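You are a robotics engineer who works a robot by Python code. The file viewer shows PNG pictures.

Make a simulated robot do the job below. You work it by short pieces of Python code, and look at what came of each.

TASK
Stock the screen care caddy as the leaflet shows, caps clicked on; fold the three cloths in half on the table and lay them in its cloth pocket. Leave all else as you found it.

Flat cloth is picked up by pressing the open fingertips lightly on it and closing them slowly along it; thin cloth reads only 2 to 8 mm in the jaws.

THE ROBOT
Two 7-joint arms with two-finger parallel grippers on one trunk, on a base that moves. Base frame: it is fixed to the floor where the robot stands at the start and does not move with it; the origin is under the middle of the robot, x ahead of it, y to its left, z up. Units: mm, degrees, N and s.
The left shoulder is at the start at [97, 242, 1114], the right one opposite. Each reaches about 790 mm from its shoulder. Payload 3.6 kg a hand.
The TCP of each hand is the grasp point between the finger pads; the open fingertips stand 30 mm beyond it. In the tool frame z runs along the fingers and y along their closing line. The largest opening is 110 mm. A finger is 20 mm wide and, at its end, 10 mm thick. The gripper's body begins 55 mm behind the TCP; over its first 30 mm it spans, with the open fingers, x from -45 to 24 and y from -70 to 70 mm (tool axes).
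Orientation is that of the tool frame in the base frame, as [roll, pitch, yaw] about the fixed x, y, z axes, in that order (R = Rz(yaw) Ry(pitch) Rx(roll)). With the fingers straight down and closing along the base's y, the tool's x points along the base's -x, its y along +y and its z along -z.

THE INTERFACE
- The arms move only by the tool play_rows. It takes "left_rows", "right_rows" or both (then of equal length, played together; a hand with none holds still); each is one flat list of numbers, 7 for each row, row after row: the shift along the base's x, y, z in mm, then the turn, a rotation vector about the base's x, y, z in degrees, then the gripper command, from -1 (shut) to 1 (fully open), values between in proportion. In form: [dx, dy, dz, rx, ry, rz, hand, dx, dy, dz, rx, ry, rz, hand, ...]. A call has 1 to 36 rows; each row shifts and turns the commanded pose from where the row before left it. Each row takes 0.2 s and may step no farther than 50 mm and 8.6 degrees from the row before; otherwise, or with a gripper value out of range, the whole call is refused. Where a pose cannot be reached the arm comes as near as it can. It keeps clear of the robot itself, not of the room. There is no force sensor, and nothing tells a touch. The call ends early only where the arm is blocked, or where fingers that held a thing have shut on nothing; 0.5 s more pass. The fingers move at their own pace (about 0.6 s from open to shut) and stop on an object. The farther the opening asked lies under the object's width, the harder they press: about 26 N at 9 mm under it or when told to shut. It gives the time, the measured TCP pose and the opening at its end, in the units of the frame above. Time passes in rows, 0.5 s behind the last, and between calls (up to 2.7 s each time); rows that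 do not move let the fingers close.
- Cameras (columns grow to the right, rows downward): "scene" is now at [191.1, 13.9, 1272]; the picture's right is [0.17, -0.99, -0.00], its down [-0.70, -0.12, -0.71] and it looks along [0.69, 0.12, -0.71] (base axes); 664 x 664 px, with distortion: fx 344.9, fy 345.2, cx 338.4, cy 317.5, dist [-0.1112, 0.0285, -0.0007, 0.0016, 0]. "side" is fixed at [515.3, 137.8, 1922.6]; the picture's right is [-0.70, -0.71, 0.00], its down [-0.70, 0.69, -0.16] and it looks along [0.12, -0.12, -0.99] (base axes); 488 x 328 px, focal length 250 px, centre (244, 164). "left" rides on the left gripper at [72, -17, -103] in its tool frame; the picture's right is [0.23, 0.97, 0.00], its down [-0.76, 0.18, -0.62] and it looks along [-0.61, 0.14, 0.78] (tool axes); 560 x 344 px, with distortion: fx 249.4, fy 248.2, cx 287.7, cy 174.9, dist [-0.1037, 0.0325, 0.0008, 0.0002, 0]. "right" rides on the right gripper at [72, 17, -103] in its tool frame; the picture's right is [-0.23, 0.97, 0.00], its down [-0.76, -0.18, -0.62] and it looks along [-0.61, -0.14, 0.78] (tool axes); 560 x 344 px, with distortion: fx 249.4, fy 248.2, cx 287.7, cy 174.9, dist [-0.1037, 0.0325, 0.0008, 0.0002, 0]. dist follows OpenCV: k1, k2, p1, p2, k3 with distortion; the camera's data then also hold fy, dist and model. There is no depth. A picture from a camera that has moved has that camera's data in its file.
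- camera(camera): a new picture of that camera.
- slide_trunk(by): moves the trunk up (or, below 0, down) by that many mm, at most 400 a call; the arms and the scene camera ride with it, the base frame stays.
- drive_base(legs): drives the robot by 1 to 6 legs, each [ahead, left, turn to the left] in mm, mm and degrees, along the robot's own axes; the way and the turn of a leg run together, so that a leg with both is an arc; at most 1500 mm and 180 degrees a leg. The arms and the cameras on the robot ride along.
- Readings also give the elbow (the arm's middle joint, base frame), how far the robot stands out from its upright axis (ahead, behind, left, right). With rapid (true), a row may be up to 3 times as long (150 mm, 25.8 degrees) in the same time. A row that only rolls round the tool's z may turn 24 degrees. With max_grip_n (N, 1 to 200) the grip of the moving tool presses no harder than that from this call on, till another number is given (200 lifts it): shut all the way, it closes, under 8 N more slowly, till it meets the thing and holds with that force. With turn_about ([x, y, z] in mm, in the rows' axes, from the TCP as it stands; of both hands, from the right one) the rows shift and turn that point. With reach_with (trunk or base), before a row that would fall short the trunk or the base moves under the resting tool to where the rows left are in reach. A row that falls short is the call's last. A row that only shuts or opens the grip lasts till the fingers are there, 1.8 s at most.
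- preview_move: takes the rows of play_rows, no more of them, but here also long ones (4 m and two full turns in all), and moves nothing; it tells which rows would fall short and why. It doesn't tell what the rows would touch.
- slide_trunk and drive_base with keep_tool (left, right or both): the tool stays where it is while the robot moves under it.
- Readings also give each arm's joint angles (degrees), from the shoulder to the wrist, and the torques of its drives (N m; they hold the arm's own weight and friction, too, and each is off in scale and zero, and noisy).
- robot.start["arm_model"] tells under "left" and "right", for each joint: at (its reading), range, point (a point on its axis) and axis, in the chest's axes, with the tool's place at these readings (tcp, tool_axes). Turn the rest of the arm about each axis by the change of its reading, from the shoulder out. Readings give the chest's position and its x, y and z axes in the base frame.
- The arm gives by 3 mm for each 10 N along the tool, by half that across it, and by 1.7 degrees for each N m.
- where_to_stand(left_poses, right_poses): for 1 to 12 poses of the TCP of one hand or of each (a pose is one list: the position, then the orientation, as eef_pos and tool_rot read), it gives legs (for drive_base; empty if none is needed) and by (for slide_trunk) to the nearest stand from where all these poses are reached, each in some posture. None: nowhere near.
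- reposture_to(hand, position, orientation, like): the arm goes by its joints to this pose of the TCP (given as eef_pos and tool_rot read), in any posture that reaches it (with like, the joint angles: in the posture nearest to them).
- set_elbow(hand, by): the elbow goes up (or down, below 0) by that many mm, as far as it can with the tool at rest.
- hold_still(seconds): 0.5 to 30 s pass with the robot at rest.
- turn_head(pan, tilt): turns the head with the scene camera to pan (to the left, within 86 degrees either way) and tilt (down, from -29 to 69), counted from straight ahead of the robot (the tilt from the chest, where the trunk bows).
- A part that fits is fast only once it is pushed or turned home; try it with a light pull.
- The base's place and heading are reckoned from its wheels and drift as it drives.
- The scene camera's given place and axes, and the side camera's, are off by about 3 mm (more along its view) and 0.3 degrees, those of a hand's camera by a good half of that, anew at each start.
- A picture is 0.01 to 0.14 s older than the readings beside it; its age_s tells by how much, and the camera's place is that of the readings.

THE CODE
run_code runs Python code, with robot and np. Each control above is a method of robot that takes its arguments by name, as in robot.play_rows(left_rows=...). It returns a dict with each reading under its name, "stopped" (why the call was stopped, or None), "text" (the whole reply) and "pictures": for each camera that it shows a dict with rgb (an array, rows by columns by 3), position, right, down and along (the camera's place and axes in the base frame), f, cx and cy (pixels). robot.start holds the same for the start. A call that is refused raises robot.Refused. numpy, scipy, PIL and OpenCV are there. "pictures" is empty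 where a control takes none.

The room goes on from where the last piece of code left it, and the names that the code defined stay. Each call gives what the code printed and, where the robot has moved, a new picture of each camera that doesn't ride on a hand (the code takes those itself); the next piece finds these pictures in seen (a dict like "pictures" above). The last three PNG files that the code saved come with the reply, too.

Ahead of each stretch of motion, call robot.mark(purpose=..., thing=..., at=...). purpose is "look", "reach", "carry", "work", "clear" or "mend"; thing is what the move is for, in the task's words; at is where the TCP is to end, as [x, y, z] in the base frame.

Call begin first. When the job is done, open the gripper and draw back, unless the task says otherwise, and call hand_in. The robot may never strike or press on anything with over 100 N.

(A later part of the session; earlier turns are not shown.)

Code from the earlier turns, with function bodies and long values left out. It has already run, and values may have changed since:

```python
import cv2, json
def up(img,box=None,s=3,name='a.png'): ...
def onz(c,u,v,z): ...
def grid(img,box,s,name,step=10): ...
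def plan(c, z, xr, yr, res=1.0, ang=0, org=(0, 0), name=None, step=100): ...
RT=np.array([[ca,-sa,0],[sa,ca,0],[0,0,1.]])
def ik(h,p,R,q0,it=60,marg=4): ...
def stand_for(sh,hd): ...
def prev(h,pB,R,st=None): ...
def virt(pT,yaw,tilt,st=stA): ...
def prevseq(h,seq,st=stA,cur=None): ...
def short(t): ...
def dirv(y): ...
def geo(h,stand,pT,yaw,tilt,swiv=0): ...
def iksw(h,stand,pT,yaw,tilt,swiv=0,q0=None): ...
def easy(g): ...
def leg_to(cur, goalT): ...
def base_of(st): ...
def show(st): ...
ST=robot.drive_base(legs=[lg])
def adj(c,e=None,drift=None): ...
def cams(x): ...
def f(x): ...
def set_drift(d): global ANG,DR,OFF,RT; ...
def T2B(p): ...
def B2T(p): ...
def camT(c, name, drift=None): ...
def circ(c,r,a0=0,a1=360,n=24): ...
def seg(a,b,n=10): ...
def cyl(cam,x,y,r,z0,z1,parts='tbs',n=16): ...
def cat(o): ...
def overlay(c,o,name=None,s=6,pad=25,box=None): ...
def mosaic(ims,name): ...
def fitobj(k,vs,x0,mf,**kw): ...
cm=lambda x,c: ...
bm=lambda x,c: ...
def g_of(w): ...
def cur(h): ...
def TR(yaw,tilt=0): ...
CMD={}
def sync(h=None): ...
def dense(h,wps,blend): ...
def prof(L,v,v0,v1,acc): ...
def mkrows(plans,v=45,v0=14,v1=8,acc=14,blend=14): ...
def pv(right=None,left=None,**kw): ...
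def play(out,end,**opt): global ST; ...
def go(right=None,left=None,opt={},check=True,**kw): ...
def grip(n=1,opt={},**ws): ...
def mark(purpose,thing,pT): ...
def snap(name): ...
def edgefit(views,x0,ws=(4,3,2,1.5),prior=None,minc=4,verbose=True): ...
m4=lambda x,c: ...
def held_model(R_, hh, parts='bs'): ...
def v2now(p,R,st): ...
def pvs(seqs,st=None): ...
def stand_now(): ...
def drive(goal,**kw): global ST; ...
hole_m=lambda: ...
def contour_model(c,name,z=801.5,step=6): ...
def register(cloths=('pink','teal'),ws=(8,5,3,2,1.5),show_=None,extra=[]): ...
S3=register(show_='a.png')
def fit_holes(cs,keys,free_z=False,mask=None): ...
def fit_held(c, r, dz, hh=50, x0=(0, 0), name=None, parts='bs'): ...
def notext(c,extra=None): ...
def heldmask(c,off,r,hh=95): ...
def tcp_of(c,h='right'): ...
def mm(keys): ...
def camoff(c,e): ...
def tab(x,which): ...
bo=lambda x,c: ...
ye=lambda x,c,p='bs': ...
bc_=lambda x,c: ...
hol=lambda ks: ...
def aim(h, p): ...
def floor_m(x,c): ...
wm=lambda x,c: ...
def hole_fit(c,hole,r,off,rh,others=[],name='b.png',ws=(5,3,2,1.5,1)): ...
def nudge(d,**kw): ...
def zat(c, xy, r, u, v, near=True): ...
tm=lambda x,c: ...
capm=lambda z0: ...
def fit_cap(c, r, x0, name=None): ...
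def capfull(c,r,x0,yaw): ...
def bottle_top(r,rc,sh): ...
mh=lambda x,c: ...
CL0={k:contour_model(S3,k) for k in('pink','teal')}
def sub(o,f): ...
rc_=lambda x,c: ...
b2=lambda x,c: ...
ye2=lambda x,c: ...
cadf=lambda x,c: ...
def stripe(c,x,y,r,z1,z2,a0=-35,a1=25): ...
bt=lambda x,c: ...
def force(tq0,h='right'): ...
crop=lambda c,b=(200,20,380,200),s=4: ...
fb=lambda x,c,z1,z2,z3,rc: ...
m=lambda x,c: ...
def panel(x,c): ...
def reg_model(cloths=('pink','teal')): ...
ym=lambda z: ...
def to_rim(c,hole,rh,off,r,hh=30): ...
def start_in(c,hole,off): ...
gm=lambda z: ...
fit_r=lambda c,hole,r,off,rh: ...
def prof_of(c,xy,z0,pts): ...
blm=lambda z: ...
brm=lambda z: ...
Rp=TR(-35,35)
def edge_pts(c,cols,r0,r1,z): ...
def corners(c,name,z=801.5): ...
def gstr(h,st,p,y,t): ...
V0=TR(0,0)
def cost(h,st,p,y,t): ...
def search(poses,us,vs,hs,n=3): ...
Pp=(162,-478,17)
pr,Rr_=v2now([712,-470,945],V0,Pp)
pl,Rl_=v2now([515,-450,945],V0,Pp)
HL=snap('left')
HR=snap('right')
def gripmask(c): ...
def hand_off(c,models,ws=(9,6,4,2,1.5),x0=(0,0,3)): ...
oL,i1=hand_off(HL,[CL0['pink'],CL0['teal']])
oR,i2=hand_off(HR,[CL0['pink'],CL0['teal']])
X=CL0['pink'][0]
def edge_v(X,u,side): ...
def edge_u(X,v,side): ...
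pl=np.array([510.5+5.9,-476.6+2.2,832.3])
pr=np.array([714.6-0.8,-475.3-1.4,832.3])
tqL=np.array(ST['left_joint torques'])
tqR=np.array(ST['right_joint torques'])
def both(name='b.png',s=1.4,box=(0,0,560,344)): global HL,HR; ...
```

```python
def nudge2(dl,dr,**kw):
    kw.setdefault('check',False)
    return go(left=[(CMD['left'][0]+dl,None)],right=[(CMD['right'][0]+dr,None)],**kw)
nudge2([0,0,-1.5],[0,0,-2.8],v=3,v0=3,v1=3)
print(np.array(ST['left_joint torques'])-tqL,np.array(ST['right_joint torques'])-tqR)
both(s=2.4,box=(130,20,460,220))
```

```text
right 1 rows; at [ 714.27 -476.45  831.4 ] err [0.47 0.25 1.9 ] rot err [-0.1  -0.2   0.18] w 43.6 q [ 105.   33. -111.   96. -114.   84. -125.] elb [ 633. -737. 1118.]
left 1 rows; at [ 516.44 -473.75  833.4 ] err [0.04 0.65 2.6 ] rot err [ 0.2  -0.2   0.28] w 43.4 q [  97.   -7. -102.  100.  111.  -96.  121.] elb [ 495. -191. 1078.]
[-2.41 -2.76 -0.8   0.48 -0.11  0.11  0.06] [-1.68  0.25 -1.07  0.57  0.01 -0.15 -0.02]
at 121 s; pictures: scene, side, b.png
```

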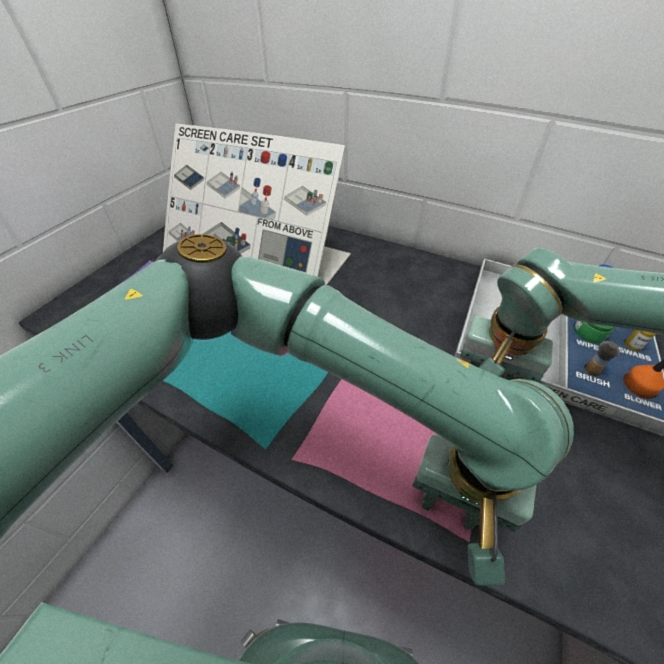

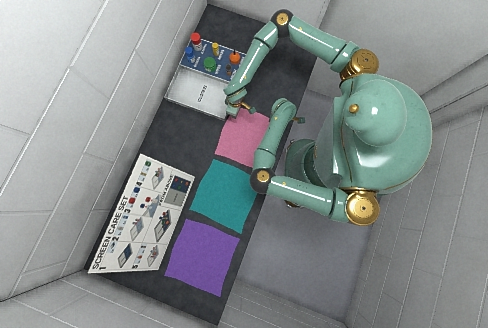

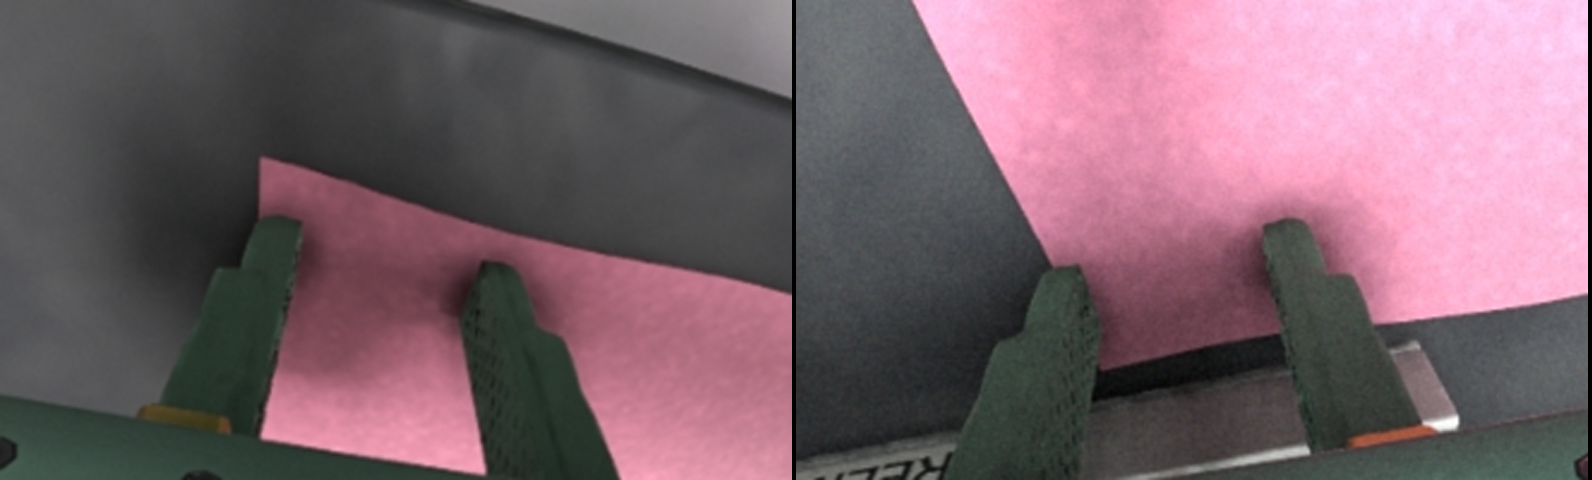

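```python
def close_slow(ws,shift=None):
    out={}
    for h in('left','right'):
        rows=[[0,0,0,0,0,0,g_of(w)] for w in ws];out[h]=np.array(rows,float)
    end={h:CMD[h] for h in out}
    if shift is not None:
        for h in out:
            out[h][:,:3]=np.array([RT@s for s in shift]);end[h]=(CMD[h][0]+np.sum(shift,0),CMD[h][1])
    return play(out,end)
mark('work','pink cloth',[714,-275,850])
close_slow([38,32,26,20,14,7,0,0])
both(s=2.4,box=(130,20,460,220))
```

```text
left 8 rows; at [ 516.57 -474.46  833.3 ] err [ 0.17 -0.06  2.5 ] rot err [-0.   -0.3  -0.12] w 2.6 q [  97.   -7. -102.  100.  111.  -96.  120.] elb [ 495. -191. 1078.]
right 8 rows; at [ 714.03 -476.24  831.4 ] err [0.23 0.46 1.9 ] rot err [-0.3  -0.1   0.18] w 2.5 q [ 106.   33. -111.   96. -114.   84. -125.] elb [ 634. -736. 1118.]
at 125 s; pictures: scene, side, b.png
```

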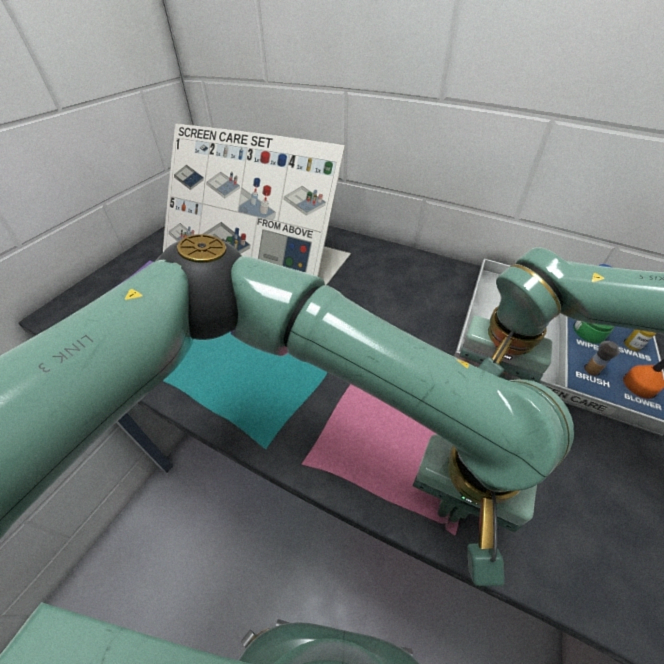

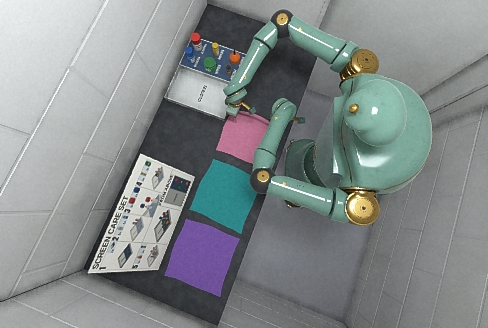

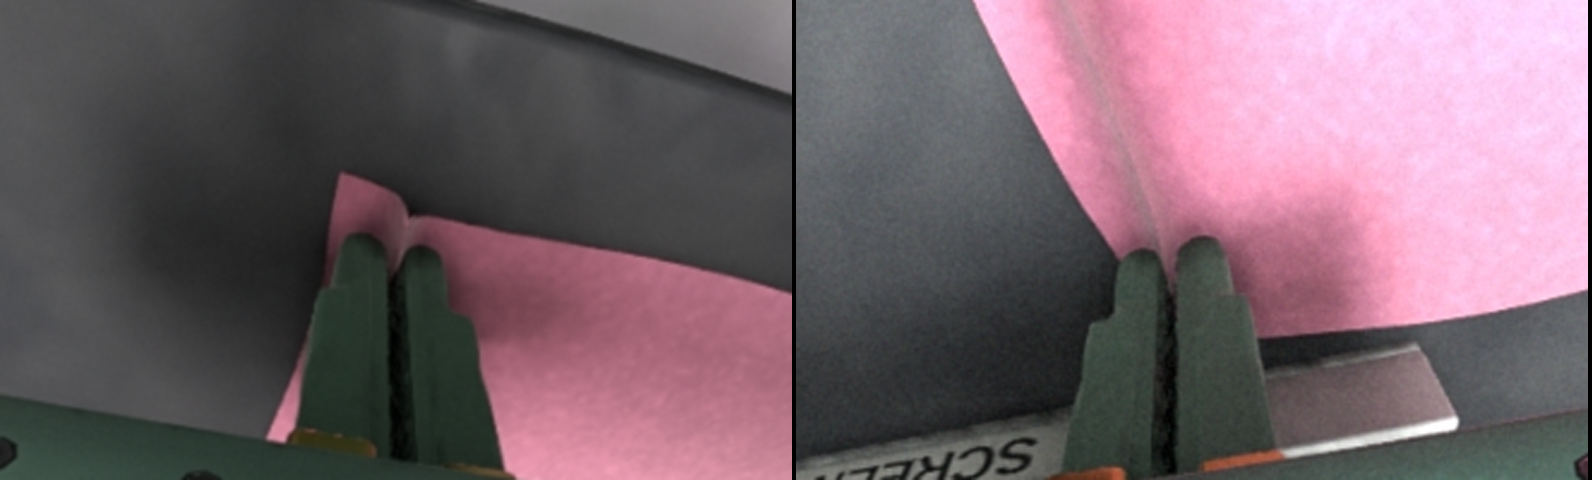

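```python
S8=snap('scene');X8,_=contour_model(S8,'pink',step=2);print('left edge',[edge_v(X8,u,1) if ((np.abs(X8[:,0]-u)<8)&(X8[:,1]>X8[:,1].mean()+40)).any() else None for u in()],X8[np.argsort(-X8[:,1])[:40],1].mean())
Z0={'left':833.4,'right':831.4}
def arc(h,dv,H,zend,n=8):
    p=CMD[h][0];o=[]
    for a in np.linspace(0,np.pi,n+1)[1:]:
        o.append((np.array([p[0],p[1]+dv*(1-np.cos(a))/2,Z0[h]+H*np.sin(a)+zend*(a/np.pi)]),None))
    return o
go(left=arc('left',142,55,16),right=arc('right',142,55,16),v=22,v0=8,v1=6,acc=7,blend=4)
both(s=2.4,box=(130,20,460,220))
```

```text
left edge [] -278.1903585761198
right 12 rows; at [ 714.37 -334.38  847.2 ] err [ 0.57  0.32 -0.2 ] rot err [0.1  0.1  0.18] w 2.5 q [ 104.    8. -108.   71. -108.   88. -128.] elb [ 631. -602. 1114.]
left 12 rows; at [ 516.87 -331.92  849.8 ] err [0.47 0.48 0.4 ] rot err [ 0.2  -0.2  -0.12] w 2.6 q [  98.   19. -100.  118.  111.  -98.  113.] elb [ 452.  -54. 1088.]
at 128 s; pictures: scene, side, b.png
```

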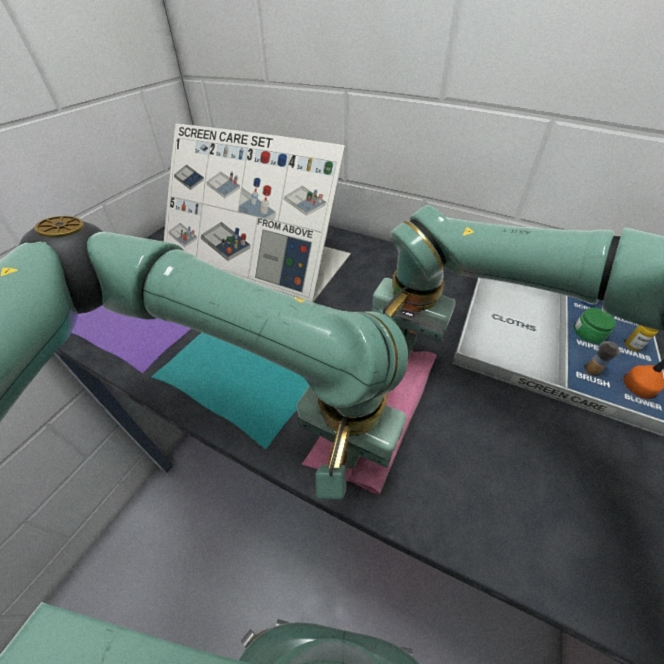

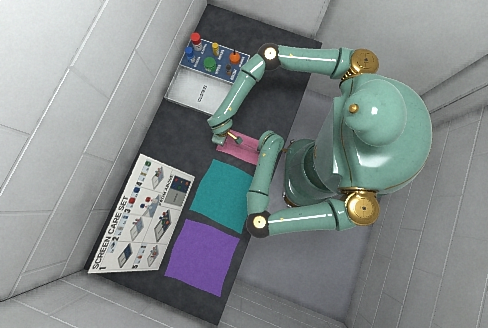

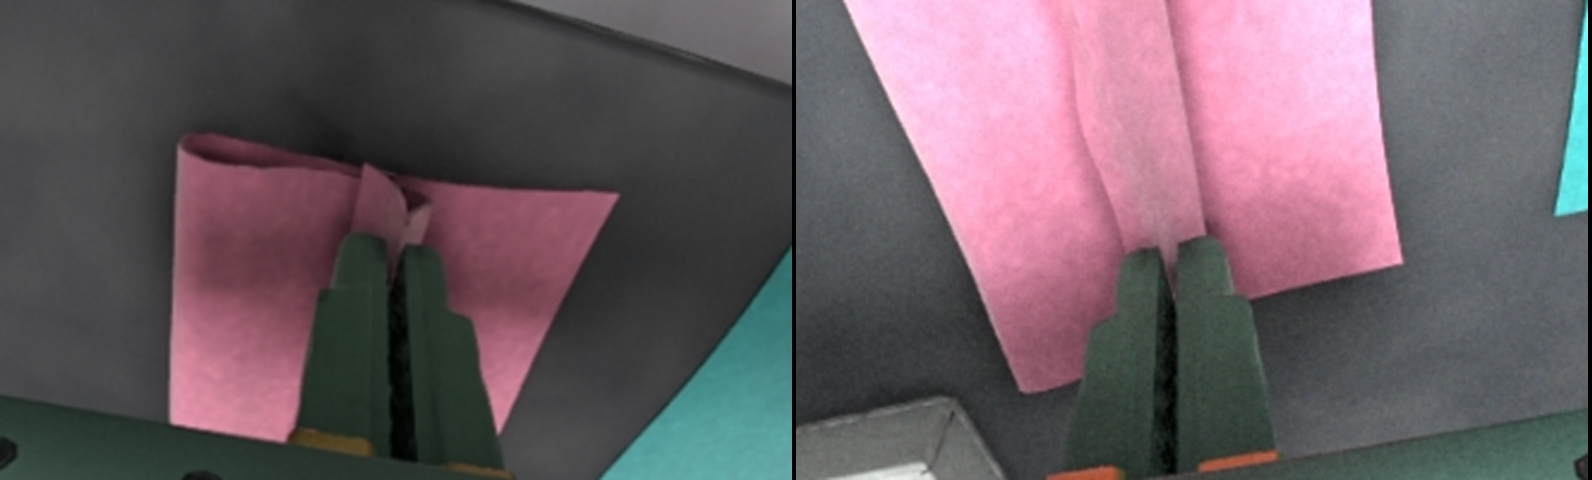

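```python
def px(c,u,v,z,off=0): return onz(c,u,v,z)-off
f=lambda X,Y,x0=0:(130+(X-x0)/2.4,20+Y/2.4)
print('crease near',px(HL,*f(178,150),808,oL),px(HL,*f(170,420),808,oL),'left edge',px(HL,*f(619,193),804,oL),'crease far',px(HR,*f(1022,392,796),806,oR),'corner',px(HR,*f(1402,263,796),803,oR))
out={h:np.array([[0,0,0,0,0,0,g_of(w)] for w in(20,42,62)],float) for h in('left','right')}
play(out,{h:CMD[h] for h in out})
both(s=2.4,box=(130,20,460,220))
```

```text
crease near [ 493.77 -386.96  805.61] [ 586.76 -387.32  805.61] left edge [ 480.82 -274.84  801.61] crease far [ 752.53 -392.69  804.53] corner [ 734.19 -272.43  801.53]
left 3 rows; at [ 516.25 -332.09  850.2 ] err [-0.15  0.31  0.8 ] rot err [ 0.1  -0.   -0.12] w 61.6 q [  98.   19. -100.  118.  111.  -98.  113.] elb [ 452.  -54. 1088.]
right 3 rows; at [ 713.34 -334.49  847.  ] err [-0.46  0.21 -0.4 ] rot err [0.1  0.2  0.18] w 62.5 q [ 104.    8. -108.   71. -108.   88. -127.] elb [ 631. -601. 1113.]
at 130 s; pictures: scene, side, b.png
```

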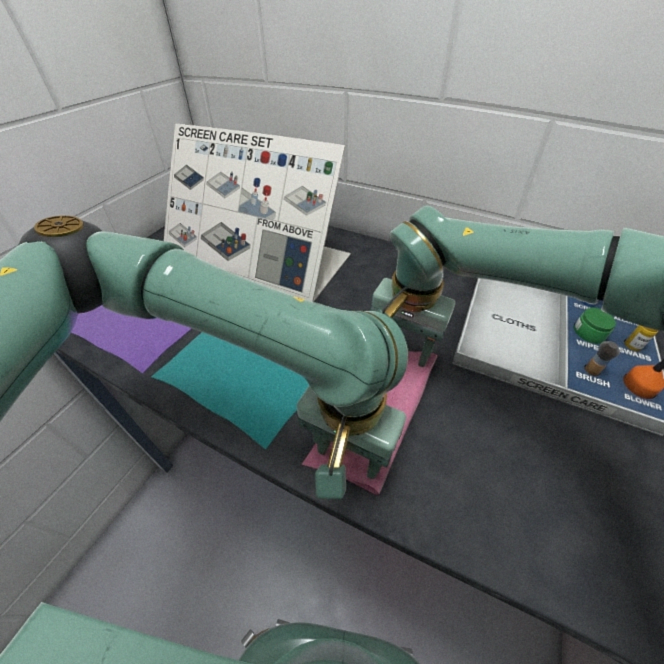

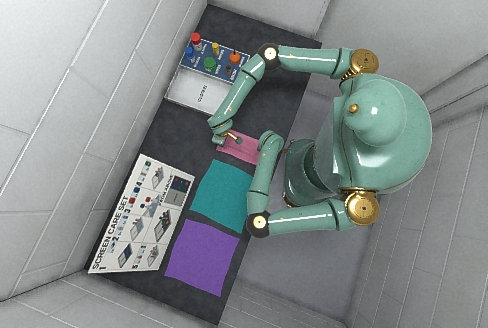

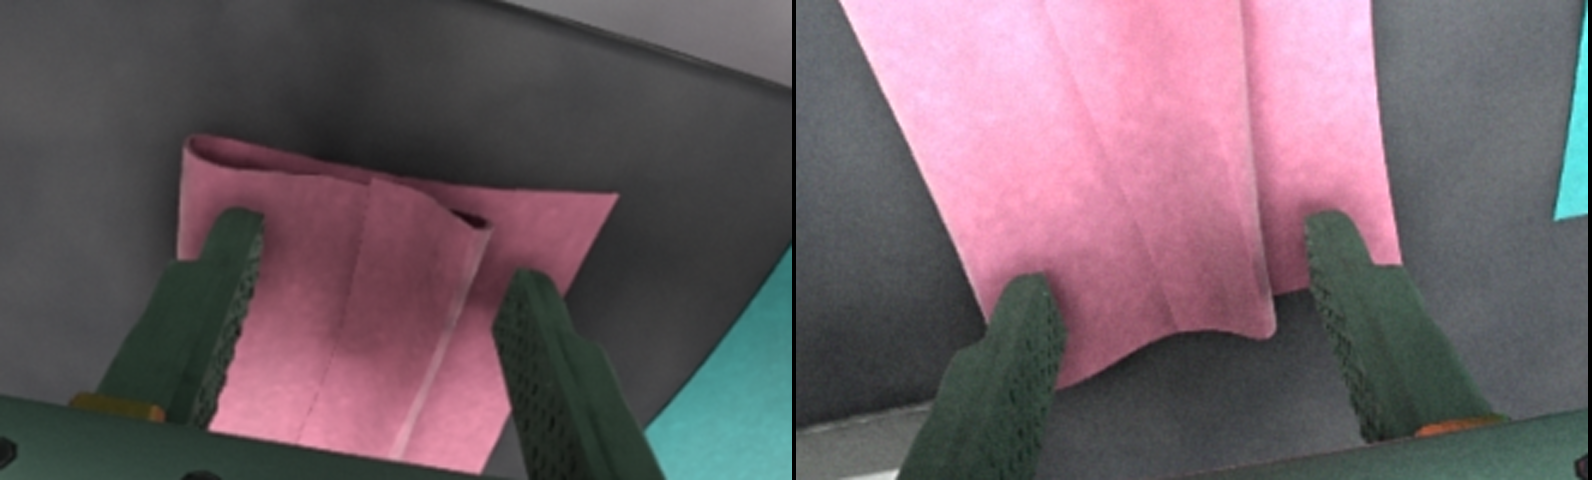

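```python
mark('work','pink cloth',[714,-270,838])
def rel(h,*ds): 
    p=CMD[h][0];return [(np.array([p[0]+d[0],p[1]+d[1],Z0[h]+d[2]]),None,*d[3:]) for d in ds]
sw=[(0,17,4.6),(0,58,4.2)]
go(left=rel('left',*sw),right=rel('right',*sw),v=9,v0=7,v1=6,acc=4,blend=2)
both(s=2.4,box=(130,20,460,220))
```

```text
right 8 rows; at [ 713.14 -276.66  835.5 ] err [-0.66  0.04 -0.1 ] rot err [0.1  0.2  0.18] w 62.5 q [ 101.   -4. -108.   53. -107.   89. -133.] elb [ 606. -536. 1096.]
left 8 rows; at [ 516.34 -274.07  837.7 ] err [-0.06  0.33  0.1 ] rot err [ 0.1  -0.   -0.12] w 61.6 q [  96.   30. -100.  121.  108.  -98.  105.] elb [ 416.   -7. 1077.]
at 132 s; pictures: scene, side, b.png
```

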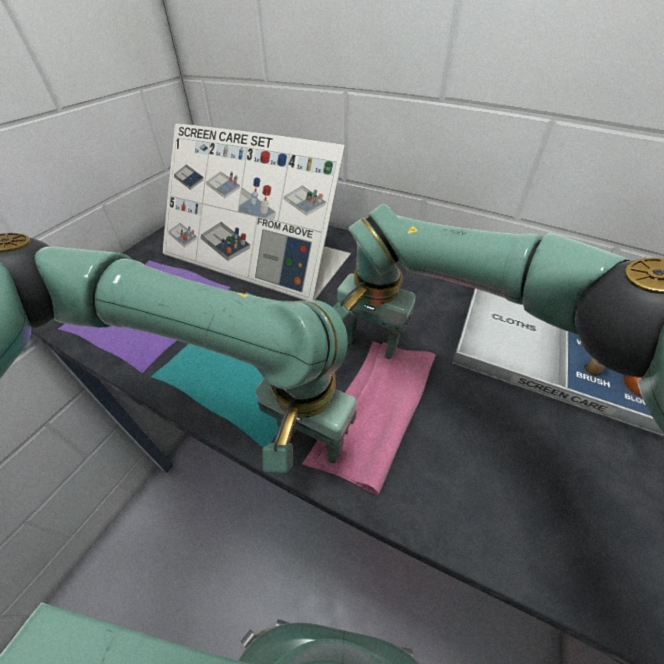

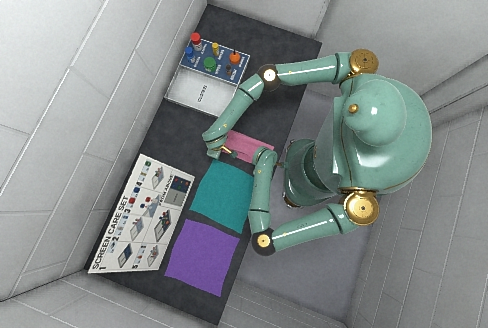

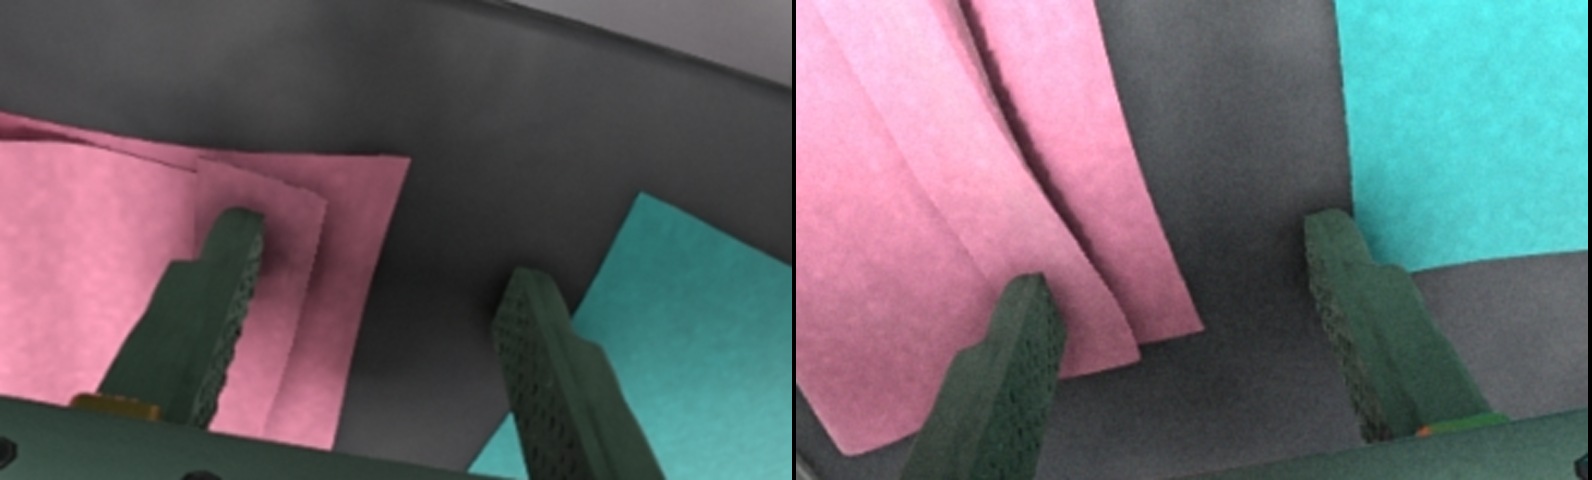

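```python
print('near: hem edge',px(HL,*f(197,158),807,oL),'hem fold',px(HL,*f(326,200),807,oL),'bottom corner',px(HL,*f(410,157),804,oL))
print('far: hem edge',px(HR,*f(985,275,796),806,oR),'hem fold',px(HR,*f(1140,358,796),806,oR),'bottom corner',px(HR,*f(1204,328,796),803,oR),'crease',px(HR,*f(845,455,796),806,oR))
S9=snap('scene')
_=plan(S9,804,(440,800),(-460,-200),0.4,0,name='a.png',step=50)
mosaic([crop(HL,(60,30,330,210),3),crop(HR,(100,0,370,220),3)],'b.png')
```

```text
near: hem edge [ 490.11 -321.96  804.61] hem fold [ 493.9  -291.52  804.61] bottom corner [ 480.49 -274.51  801.61]
far: hem edge [ 703.14 -322.99  804.53] hem fold [ 737.95 -291.26  804.53] bottom corner [ 734.05 -272.1   801.53] crease [ 754.55 -397.26  804.53]
at 132 s; pictures: a.png, b.png
```

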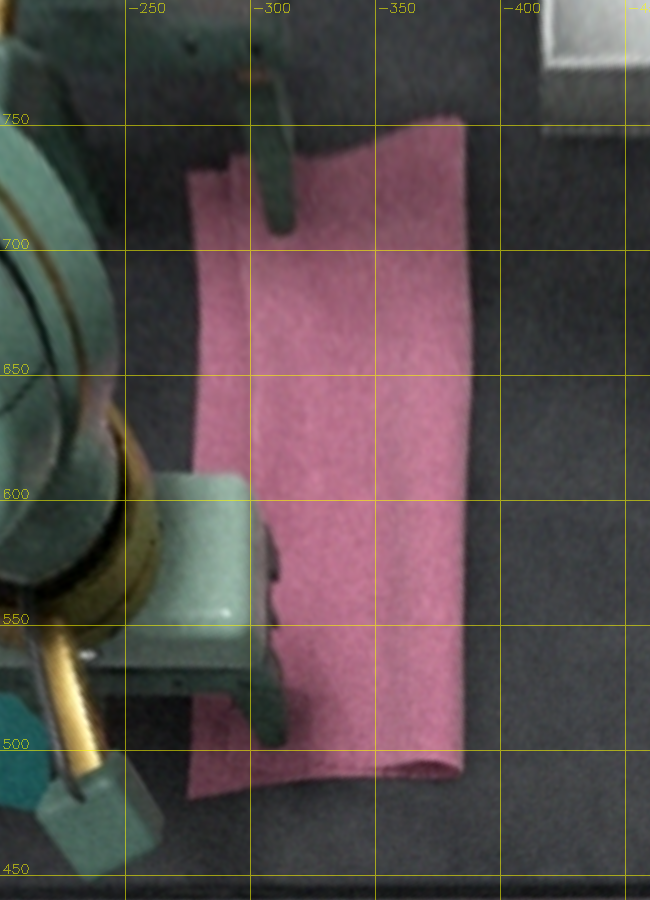

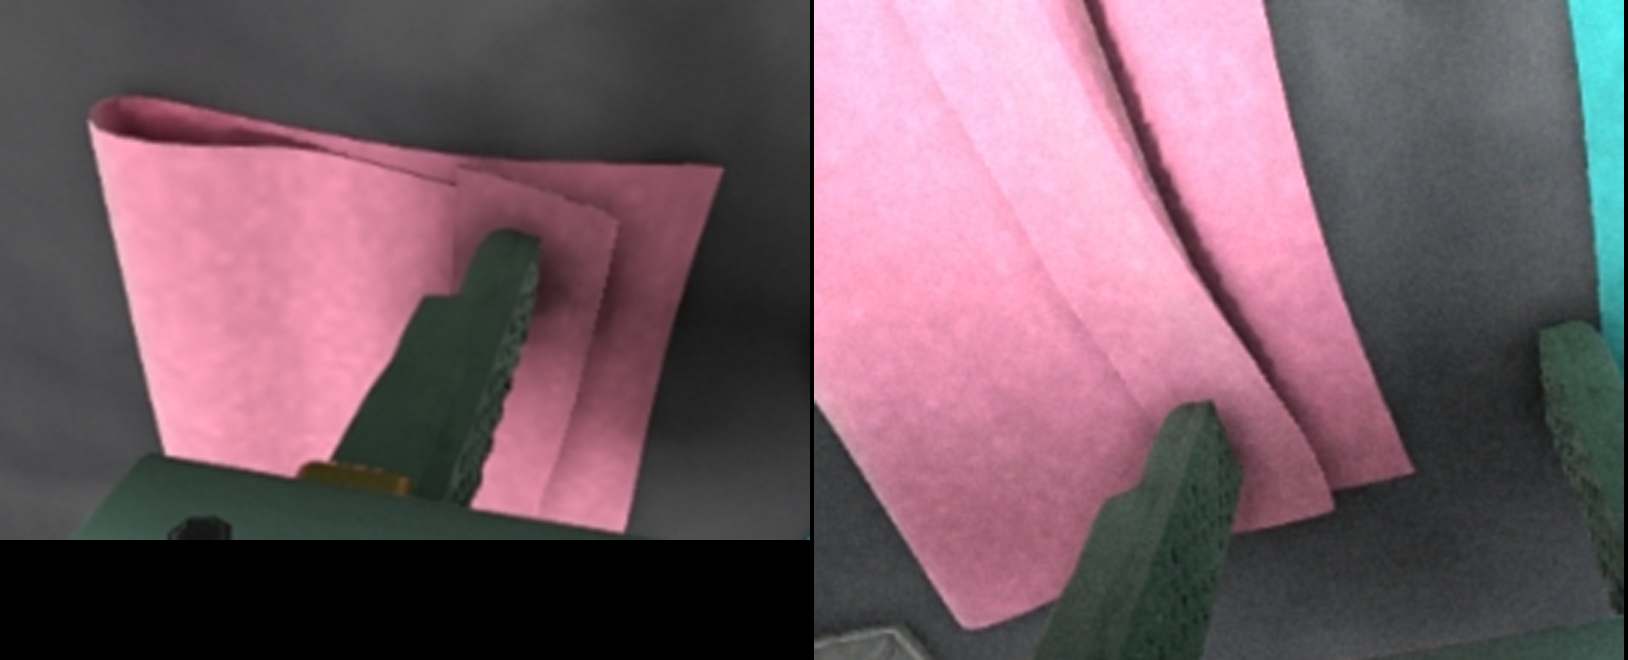

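```python
mark('reach','pink cloth fold',[720,-373,832])
def two(pn,pf,z,w=None,R=None):
    # table-frame places of the near (left) and far (right) hand, z above touch
    g=None if w is None else g_of(w)
    return ((np.array([pn[0]+oL[0],pn[1]+oL[1],Z0['left']+z]),R if R is None else R[0],g),(np.array([pf[0]+oR[0],pf[1]+oR[1],Z0['right']+z]),R if R is None else R[1],g))
def go2(wps,**kw): return go(left=[w[0] for w in wps],right=[w[1] for w in wps],**kw)
go2([two((510,-279),(714,-278),30,55),two((512,-373),(719,-374),34,35),two((512,-373),(719,-374),18,35)],v=35,blend=8)
both(s=2.4,box=(130,20,460,220))
```

```text
right 6 rows; at [ 717.8  -375.75  849.2 ] err [-0.43 -0.37 -0.2 ] rot err [-0.2  -0.2  -0.22] w 34.6 q [ 106.   16. -109.   80. -109.   87. -126.] elb [ 638. -641. 1122.]
left 6 rows; at [ 518.19 -370.33  852.  ] err [0.3  0.48 0.6 ] rot err [ 0.   -0.   -0.12] w 34.6 q [  99.   12. -100.  114.  112.  -98.  116.] elb [ 470.  -89. 1089.]
at 134 s; pictures: scene, side, b.png
```

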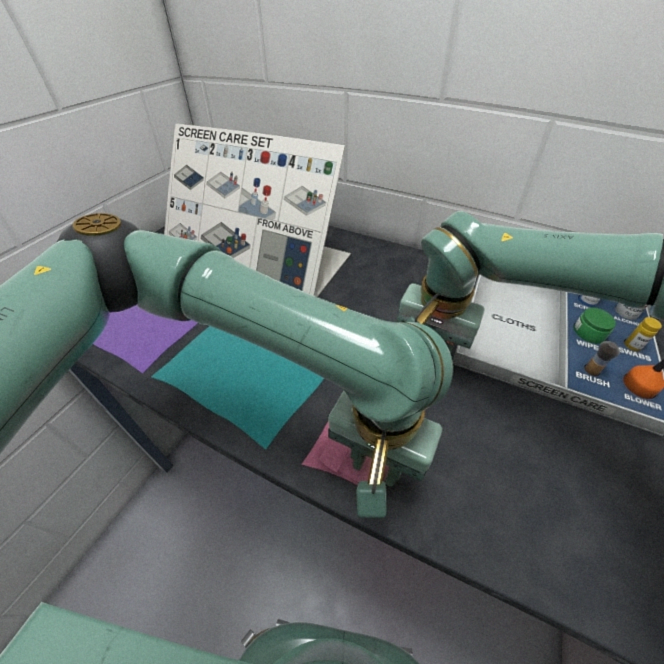

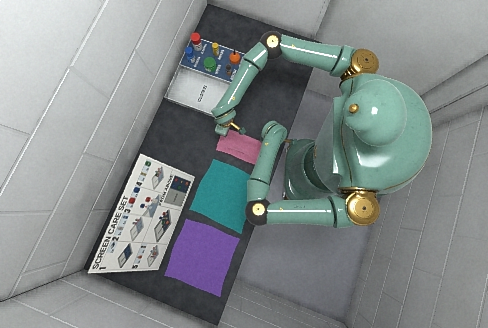

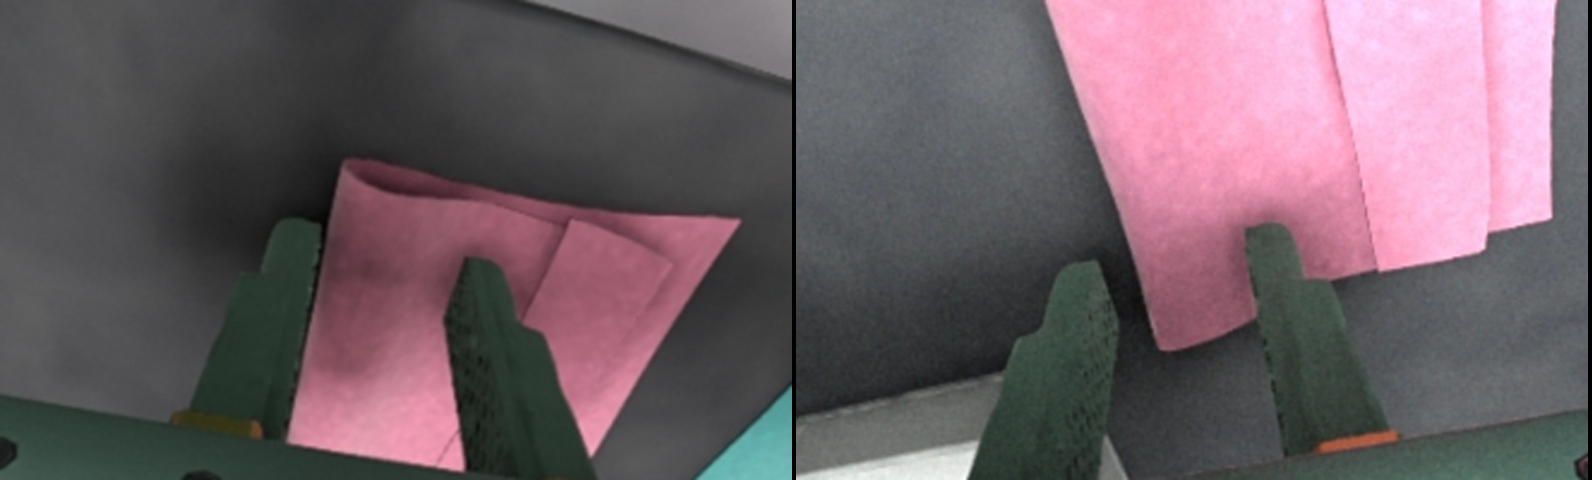

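```python
aL=[onz(HL,*f(*p),810) for p in((342,165),(318,290))];aR=[onz(HR,*f(*p,796),808) for p in((1157,347),(1115,200))]
print('apex L',aL,'tcp',cur('left')[0],'apex R',aR,'tcp',cur('right')[0])
dl=np.mean([a[1] for a in aL])+14-cur('left')[0][1];dr=np.mean([a[1] for a in aR])+14-cur('right')[0][1];print(dl,dr)
nudge2([0,dl,-19.2],[0,dr,-19.2],v=9,v0=9,v1=3,acc=5)
both('a.png',s=2.4,box=(130,20,460,220))
close_slow([29,23,17,11,0,0])
both(s=2.4,box=(130,20,460,220))
```

```text
apex L [array([ 496.26, -383.4 ,  810.  ]), array([ 532.95, -383.19,  810.  ])] tcp [ 518.19 -370.33  852.  ] apex R [array([ 747.94, -389.2 ,  808.  ]), array([ 700.22, -387.98,  808.  ])] tcp [ 717.8  -375.75  849.2 ]
1.0330309604023569 1.1555362696441307
right 3 rows; at [ 717.98 -374.3   832.  ] err [-0.25 -0.08  1.8 ] rot err [-0.1  -0.3  -0.22] w 34.3 q [ 104.   15. -110.   78. -110.   85. -125.] elb [ 637. -638. 1111.]
left 3 rows; at [ 517.48 -369.7   834.3 ] err [-0.41  0.08  2.1 ] rot err [ 0.1  -0.   -0.12] w 34.7 q [  96.   12. -102.  113.  109.  -97.  115.] elb [ 469.  -89. 1077.]
left 6 rows; at [ 518.03 -371.46  835.8 ] err [ 0.15 -1.68  3.6 ] rot err [-0.5   0.1  -0.22] w 7.2 q [  96.   12. -101.  113.  109.  -97.  115.] elb [ 468.  -89. 1076.]
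right 6 rows; at [ 717.44 -375.05  831.8 ] err [-0.79 -0.83  1.6 ] rot err [-0.1  -0.4  -0.22] w 3.4 q [ 104.   15. -110.   78. -110.   85. -125.] elb [ 637. -638. 1111.]
at 142 s; pictures: scene, side, a.png, b.png
```

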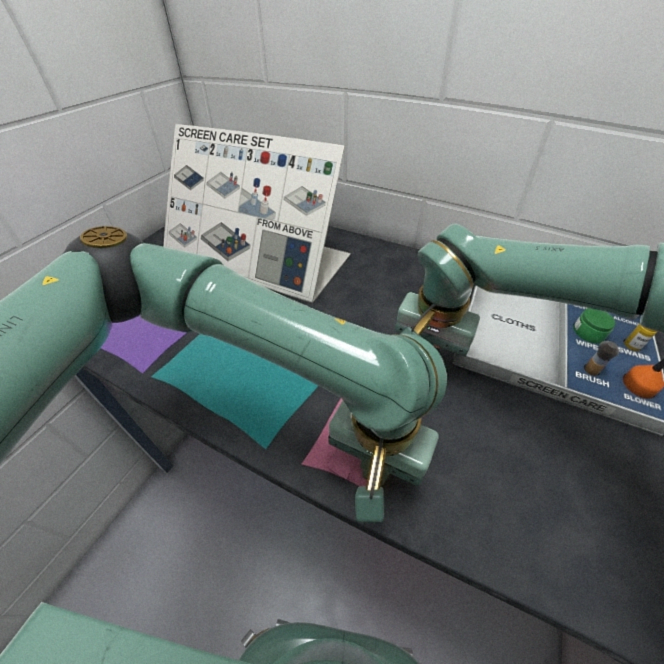

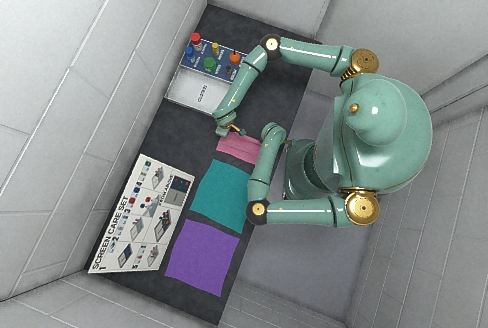

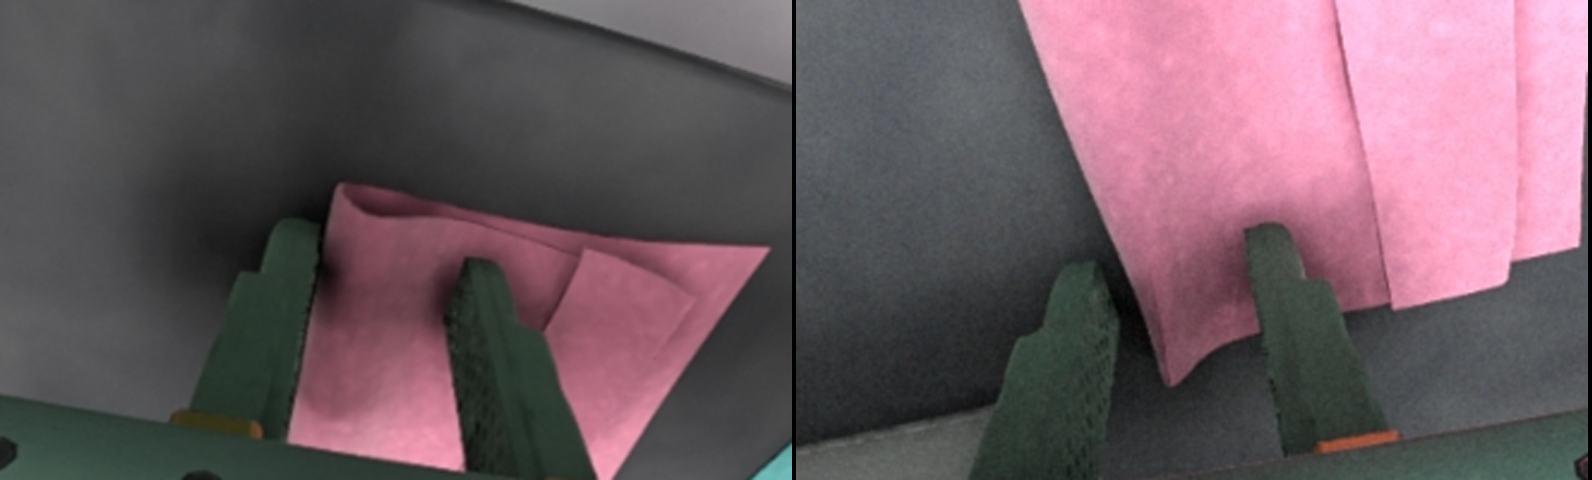

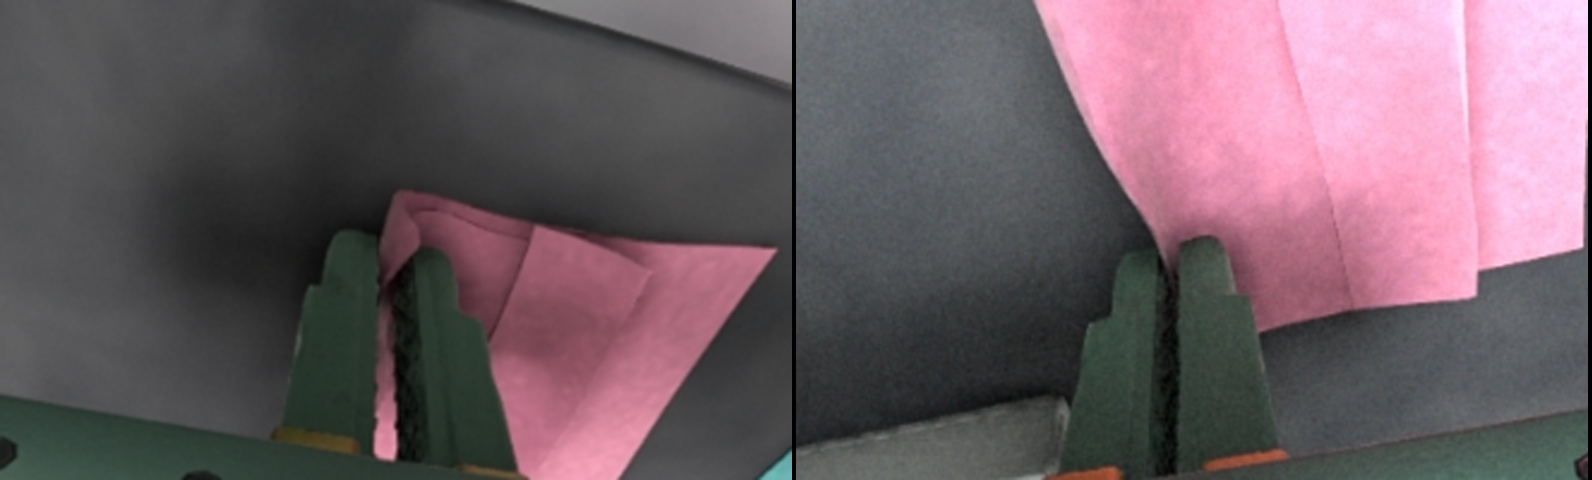

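```python
mark('mend','pink cloth',[718,-320,965])
lf=[(0,8,45),(0,35,100),(0,55,135)]
go(left=rel('left',*lf),right=rel('right',*lf),v=25,v0=8,v1=8,acc=8,blend=8)
both(s=1.42)
S10=snap('scene');up(S10,(250,300,480,560),3.5,'a.png')
```

```text
right 9 rows; at [ 717.29 -319.64  966.5 ] err [-0.94 -0.42  0.1 ] rot err [ 0.2  -0.   -0.22] w 3.0 q [ 117.    6. -106.   68. -102.   99. -134.] elb [ 619. -592. 1184.]
left 9 rows; at [ 517.39 -314.64  968.5 ] err [-0.49  0.14  0.1 ] rot err [-0.3   0.2  -0.22] w 3.2 q [ 114.   23.  -93.  120.  133. -104.  111.] elb [ 435.  -37. 1175.]
at 146 s; pictures: scene, side, b.png, a.png
```

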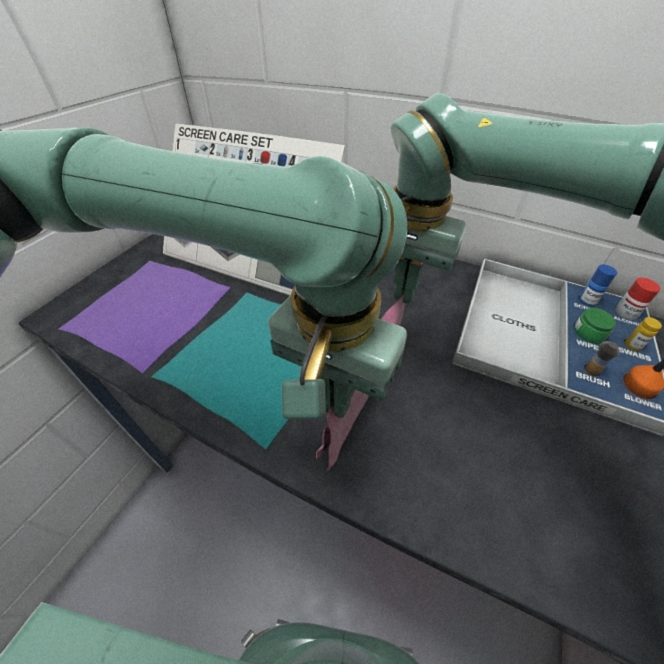

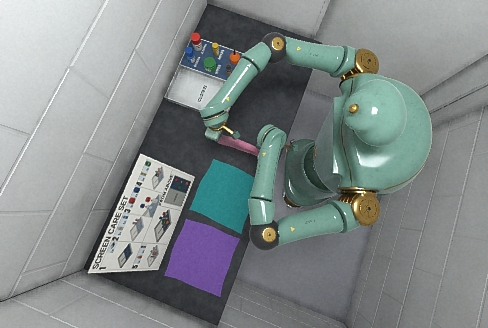

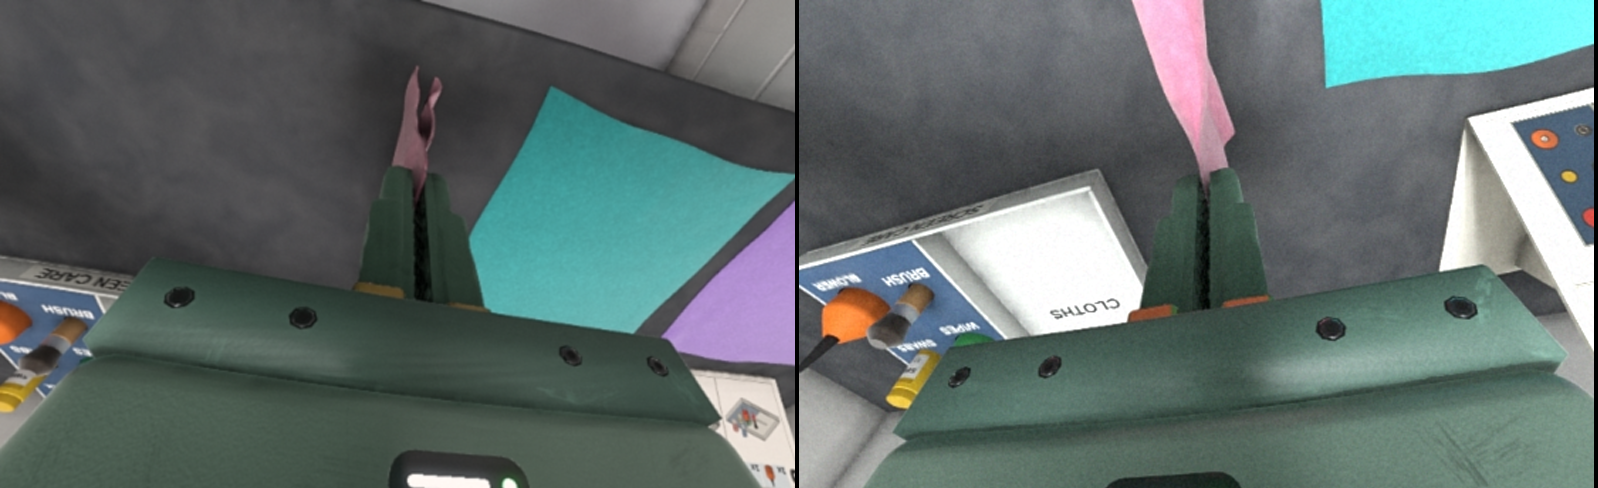

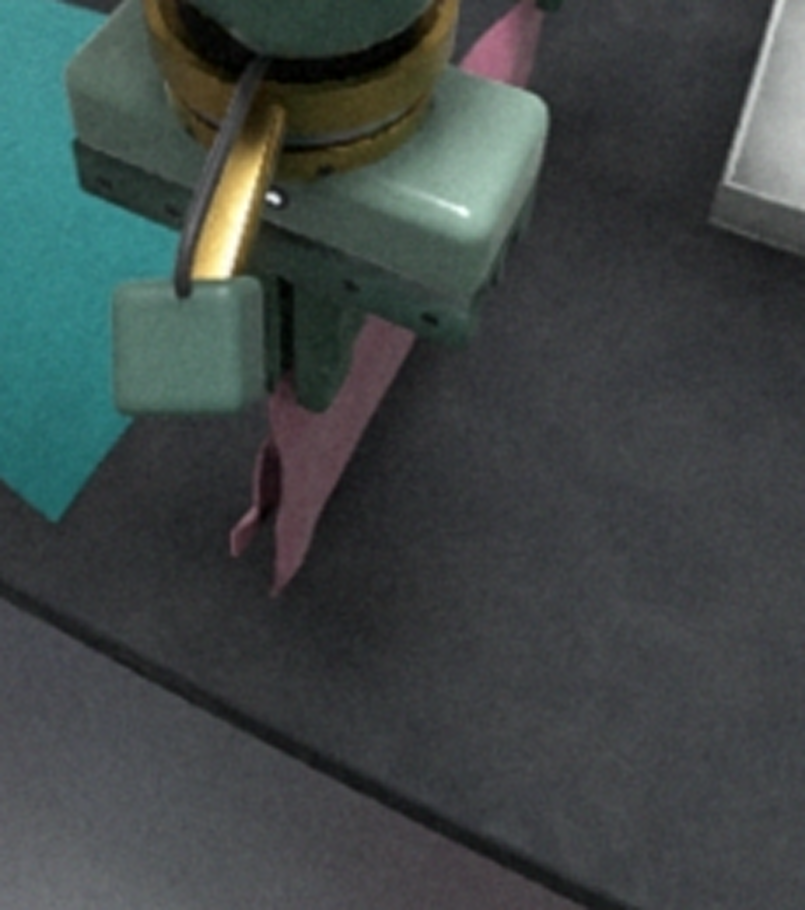

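```python
grid(HL,(255,30,335,140),9,'a.png');grid(S10,(300,400,360,480),12,'b.png')
D=snap('side');mosaic([crop(HR,(220,0,330,140),6),crop(D,(205,120,280,175),12)],'c.png')
```

```text
at 146 s; pictures: a.png, b.png, c.png
```

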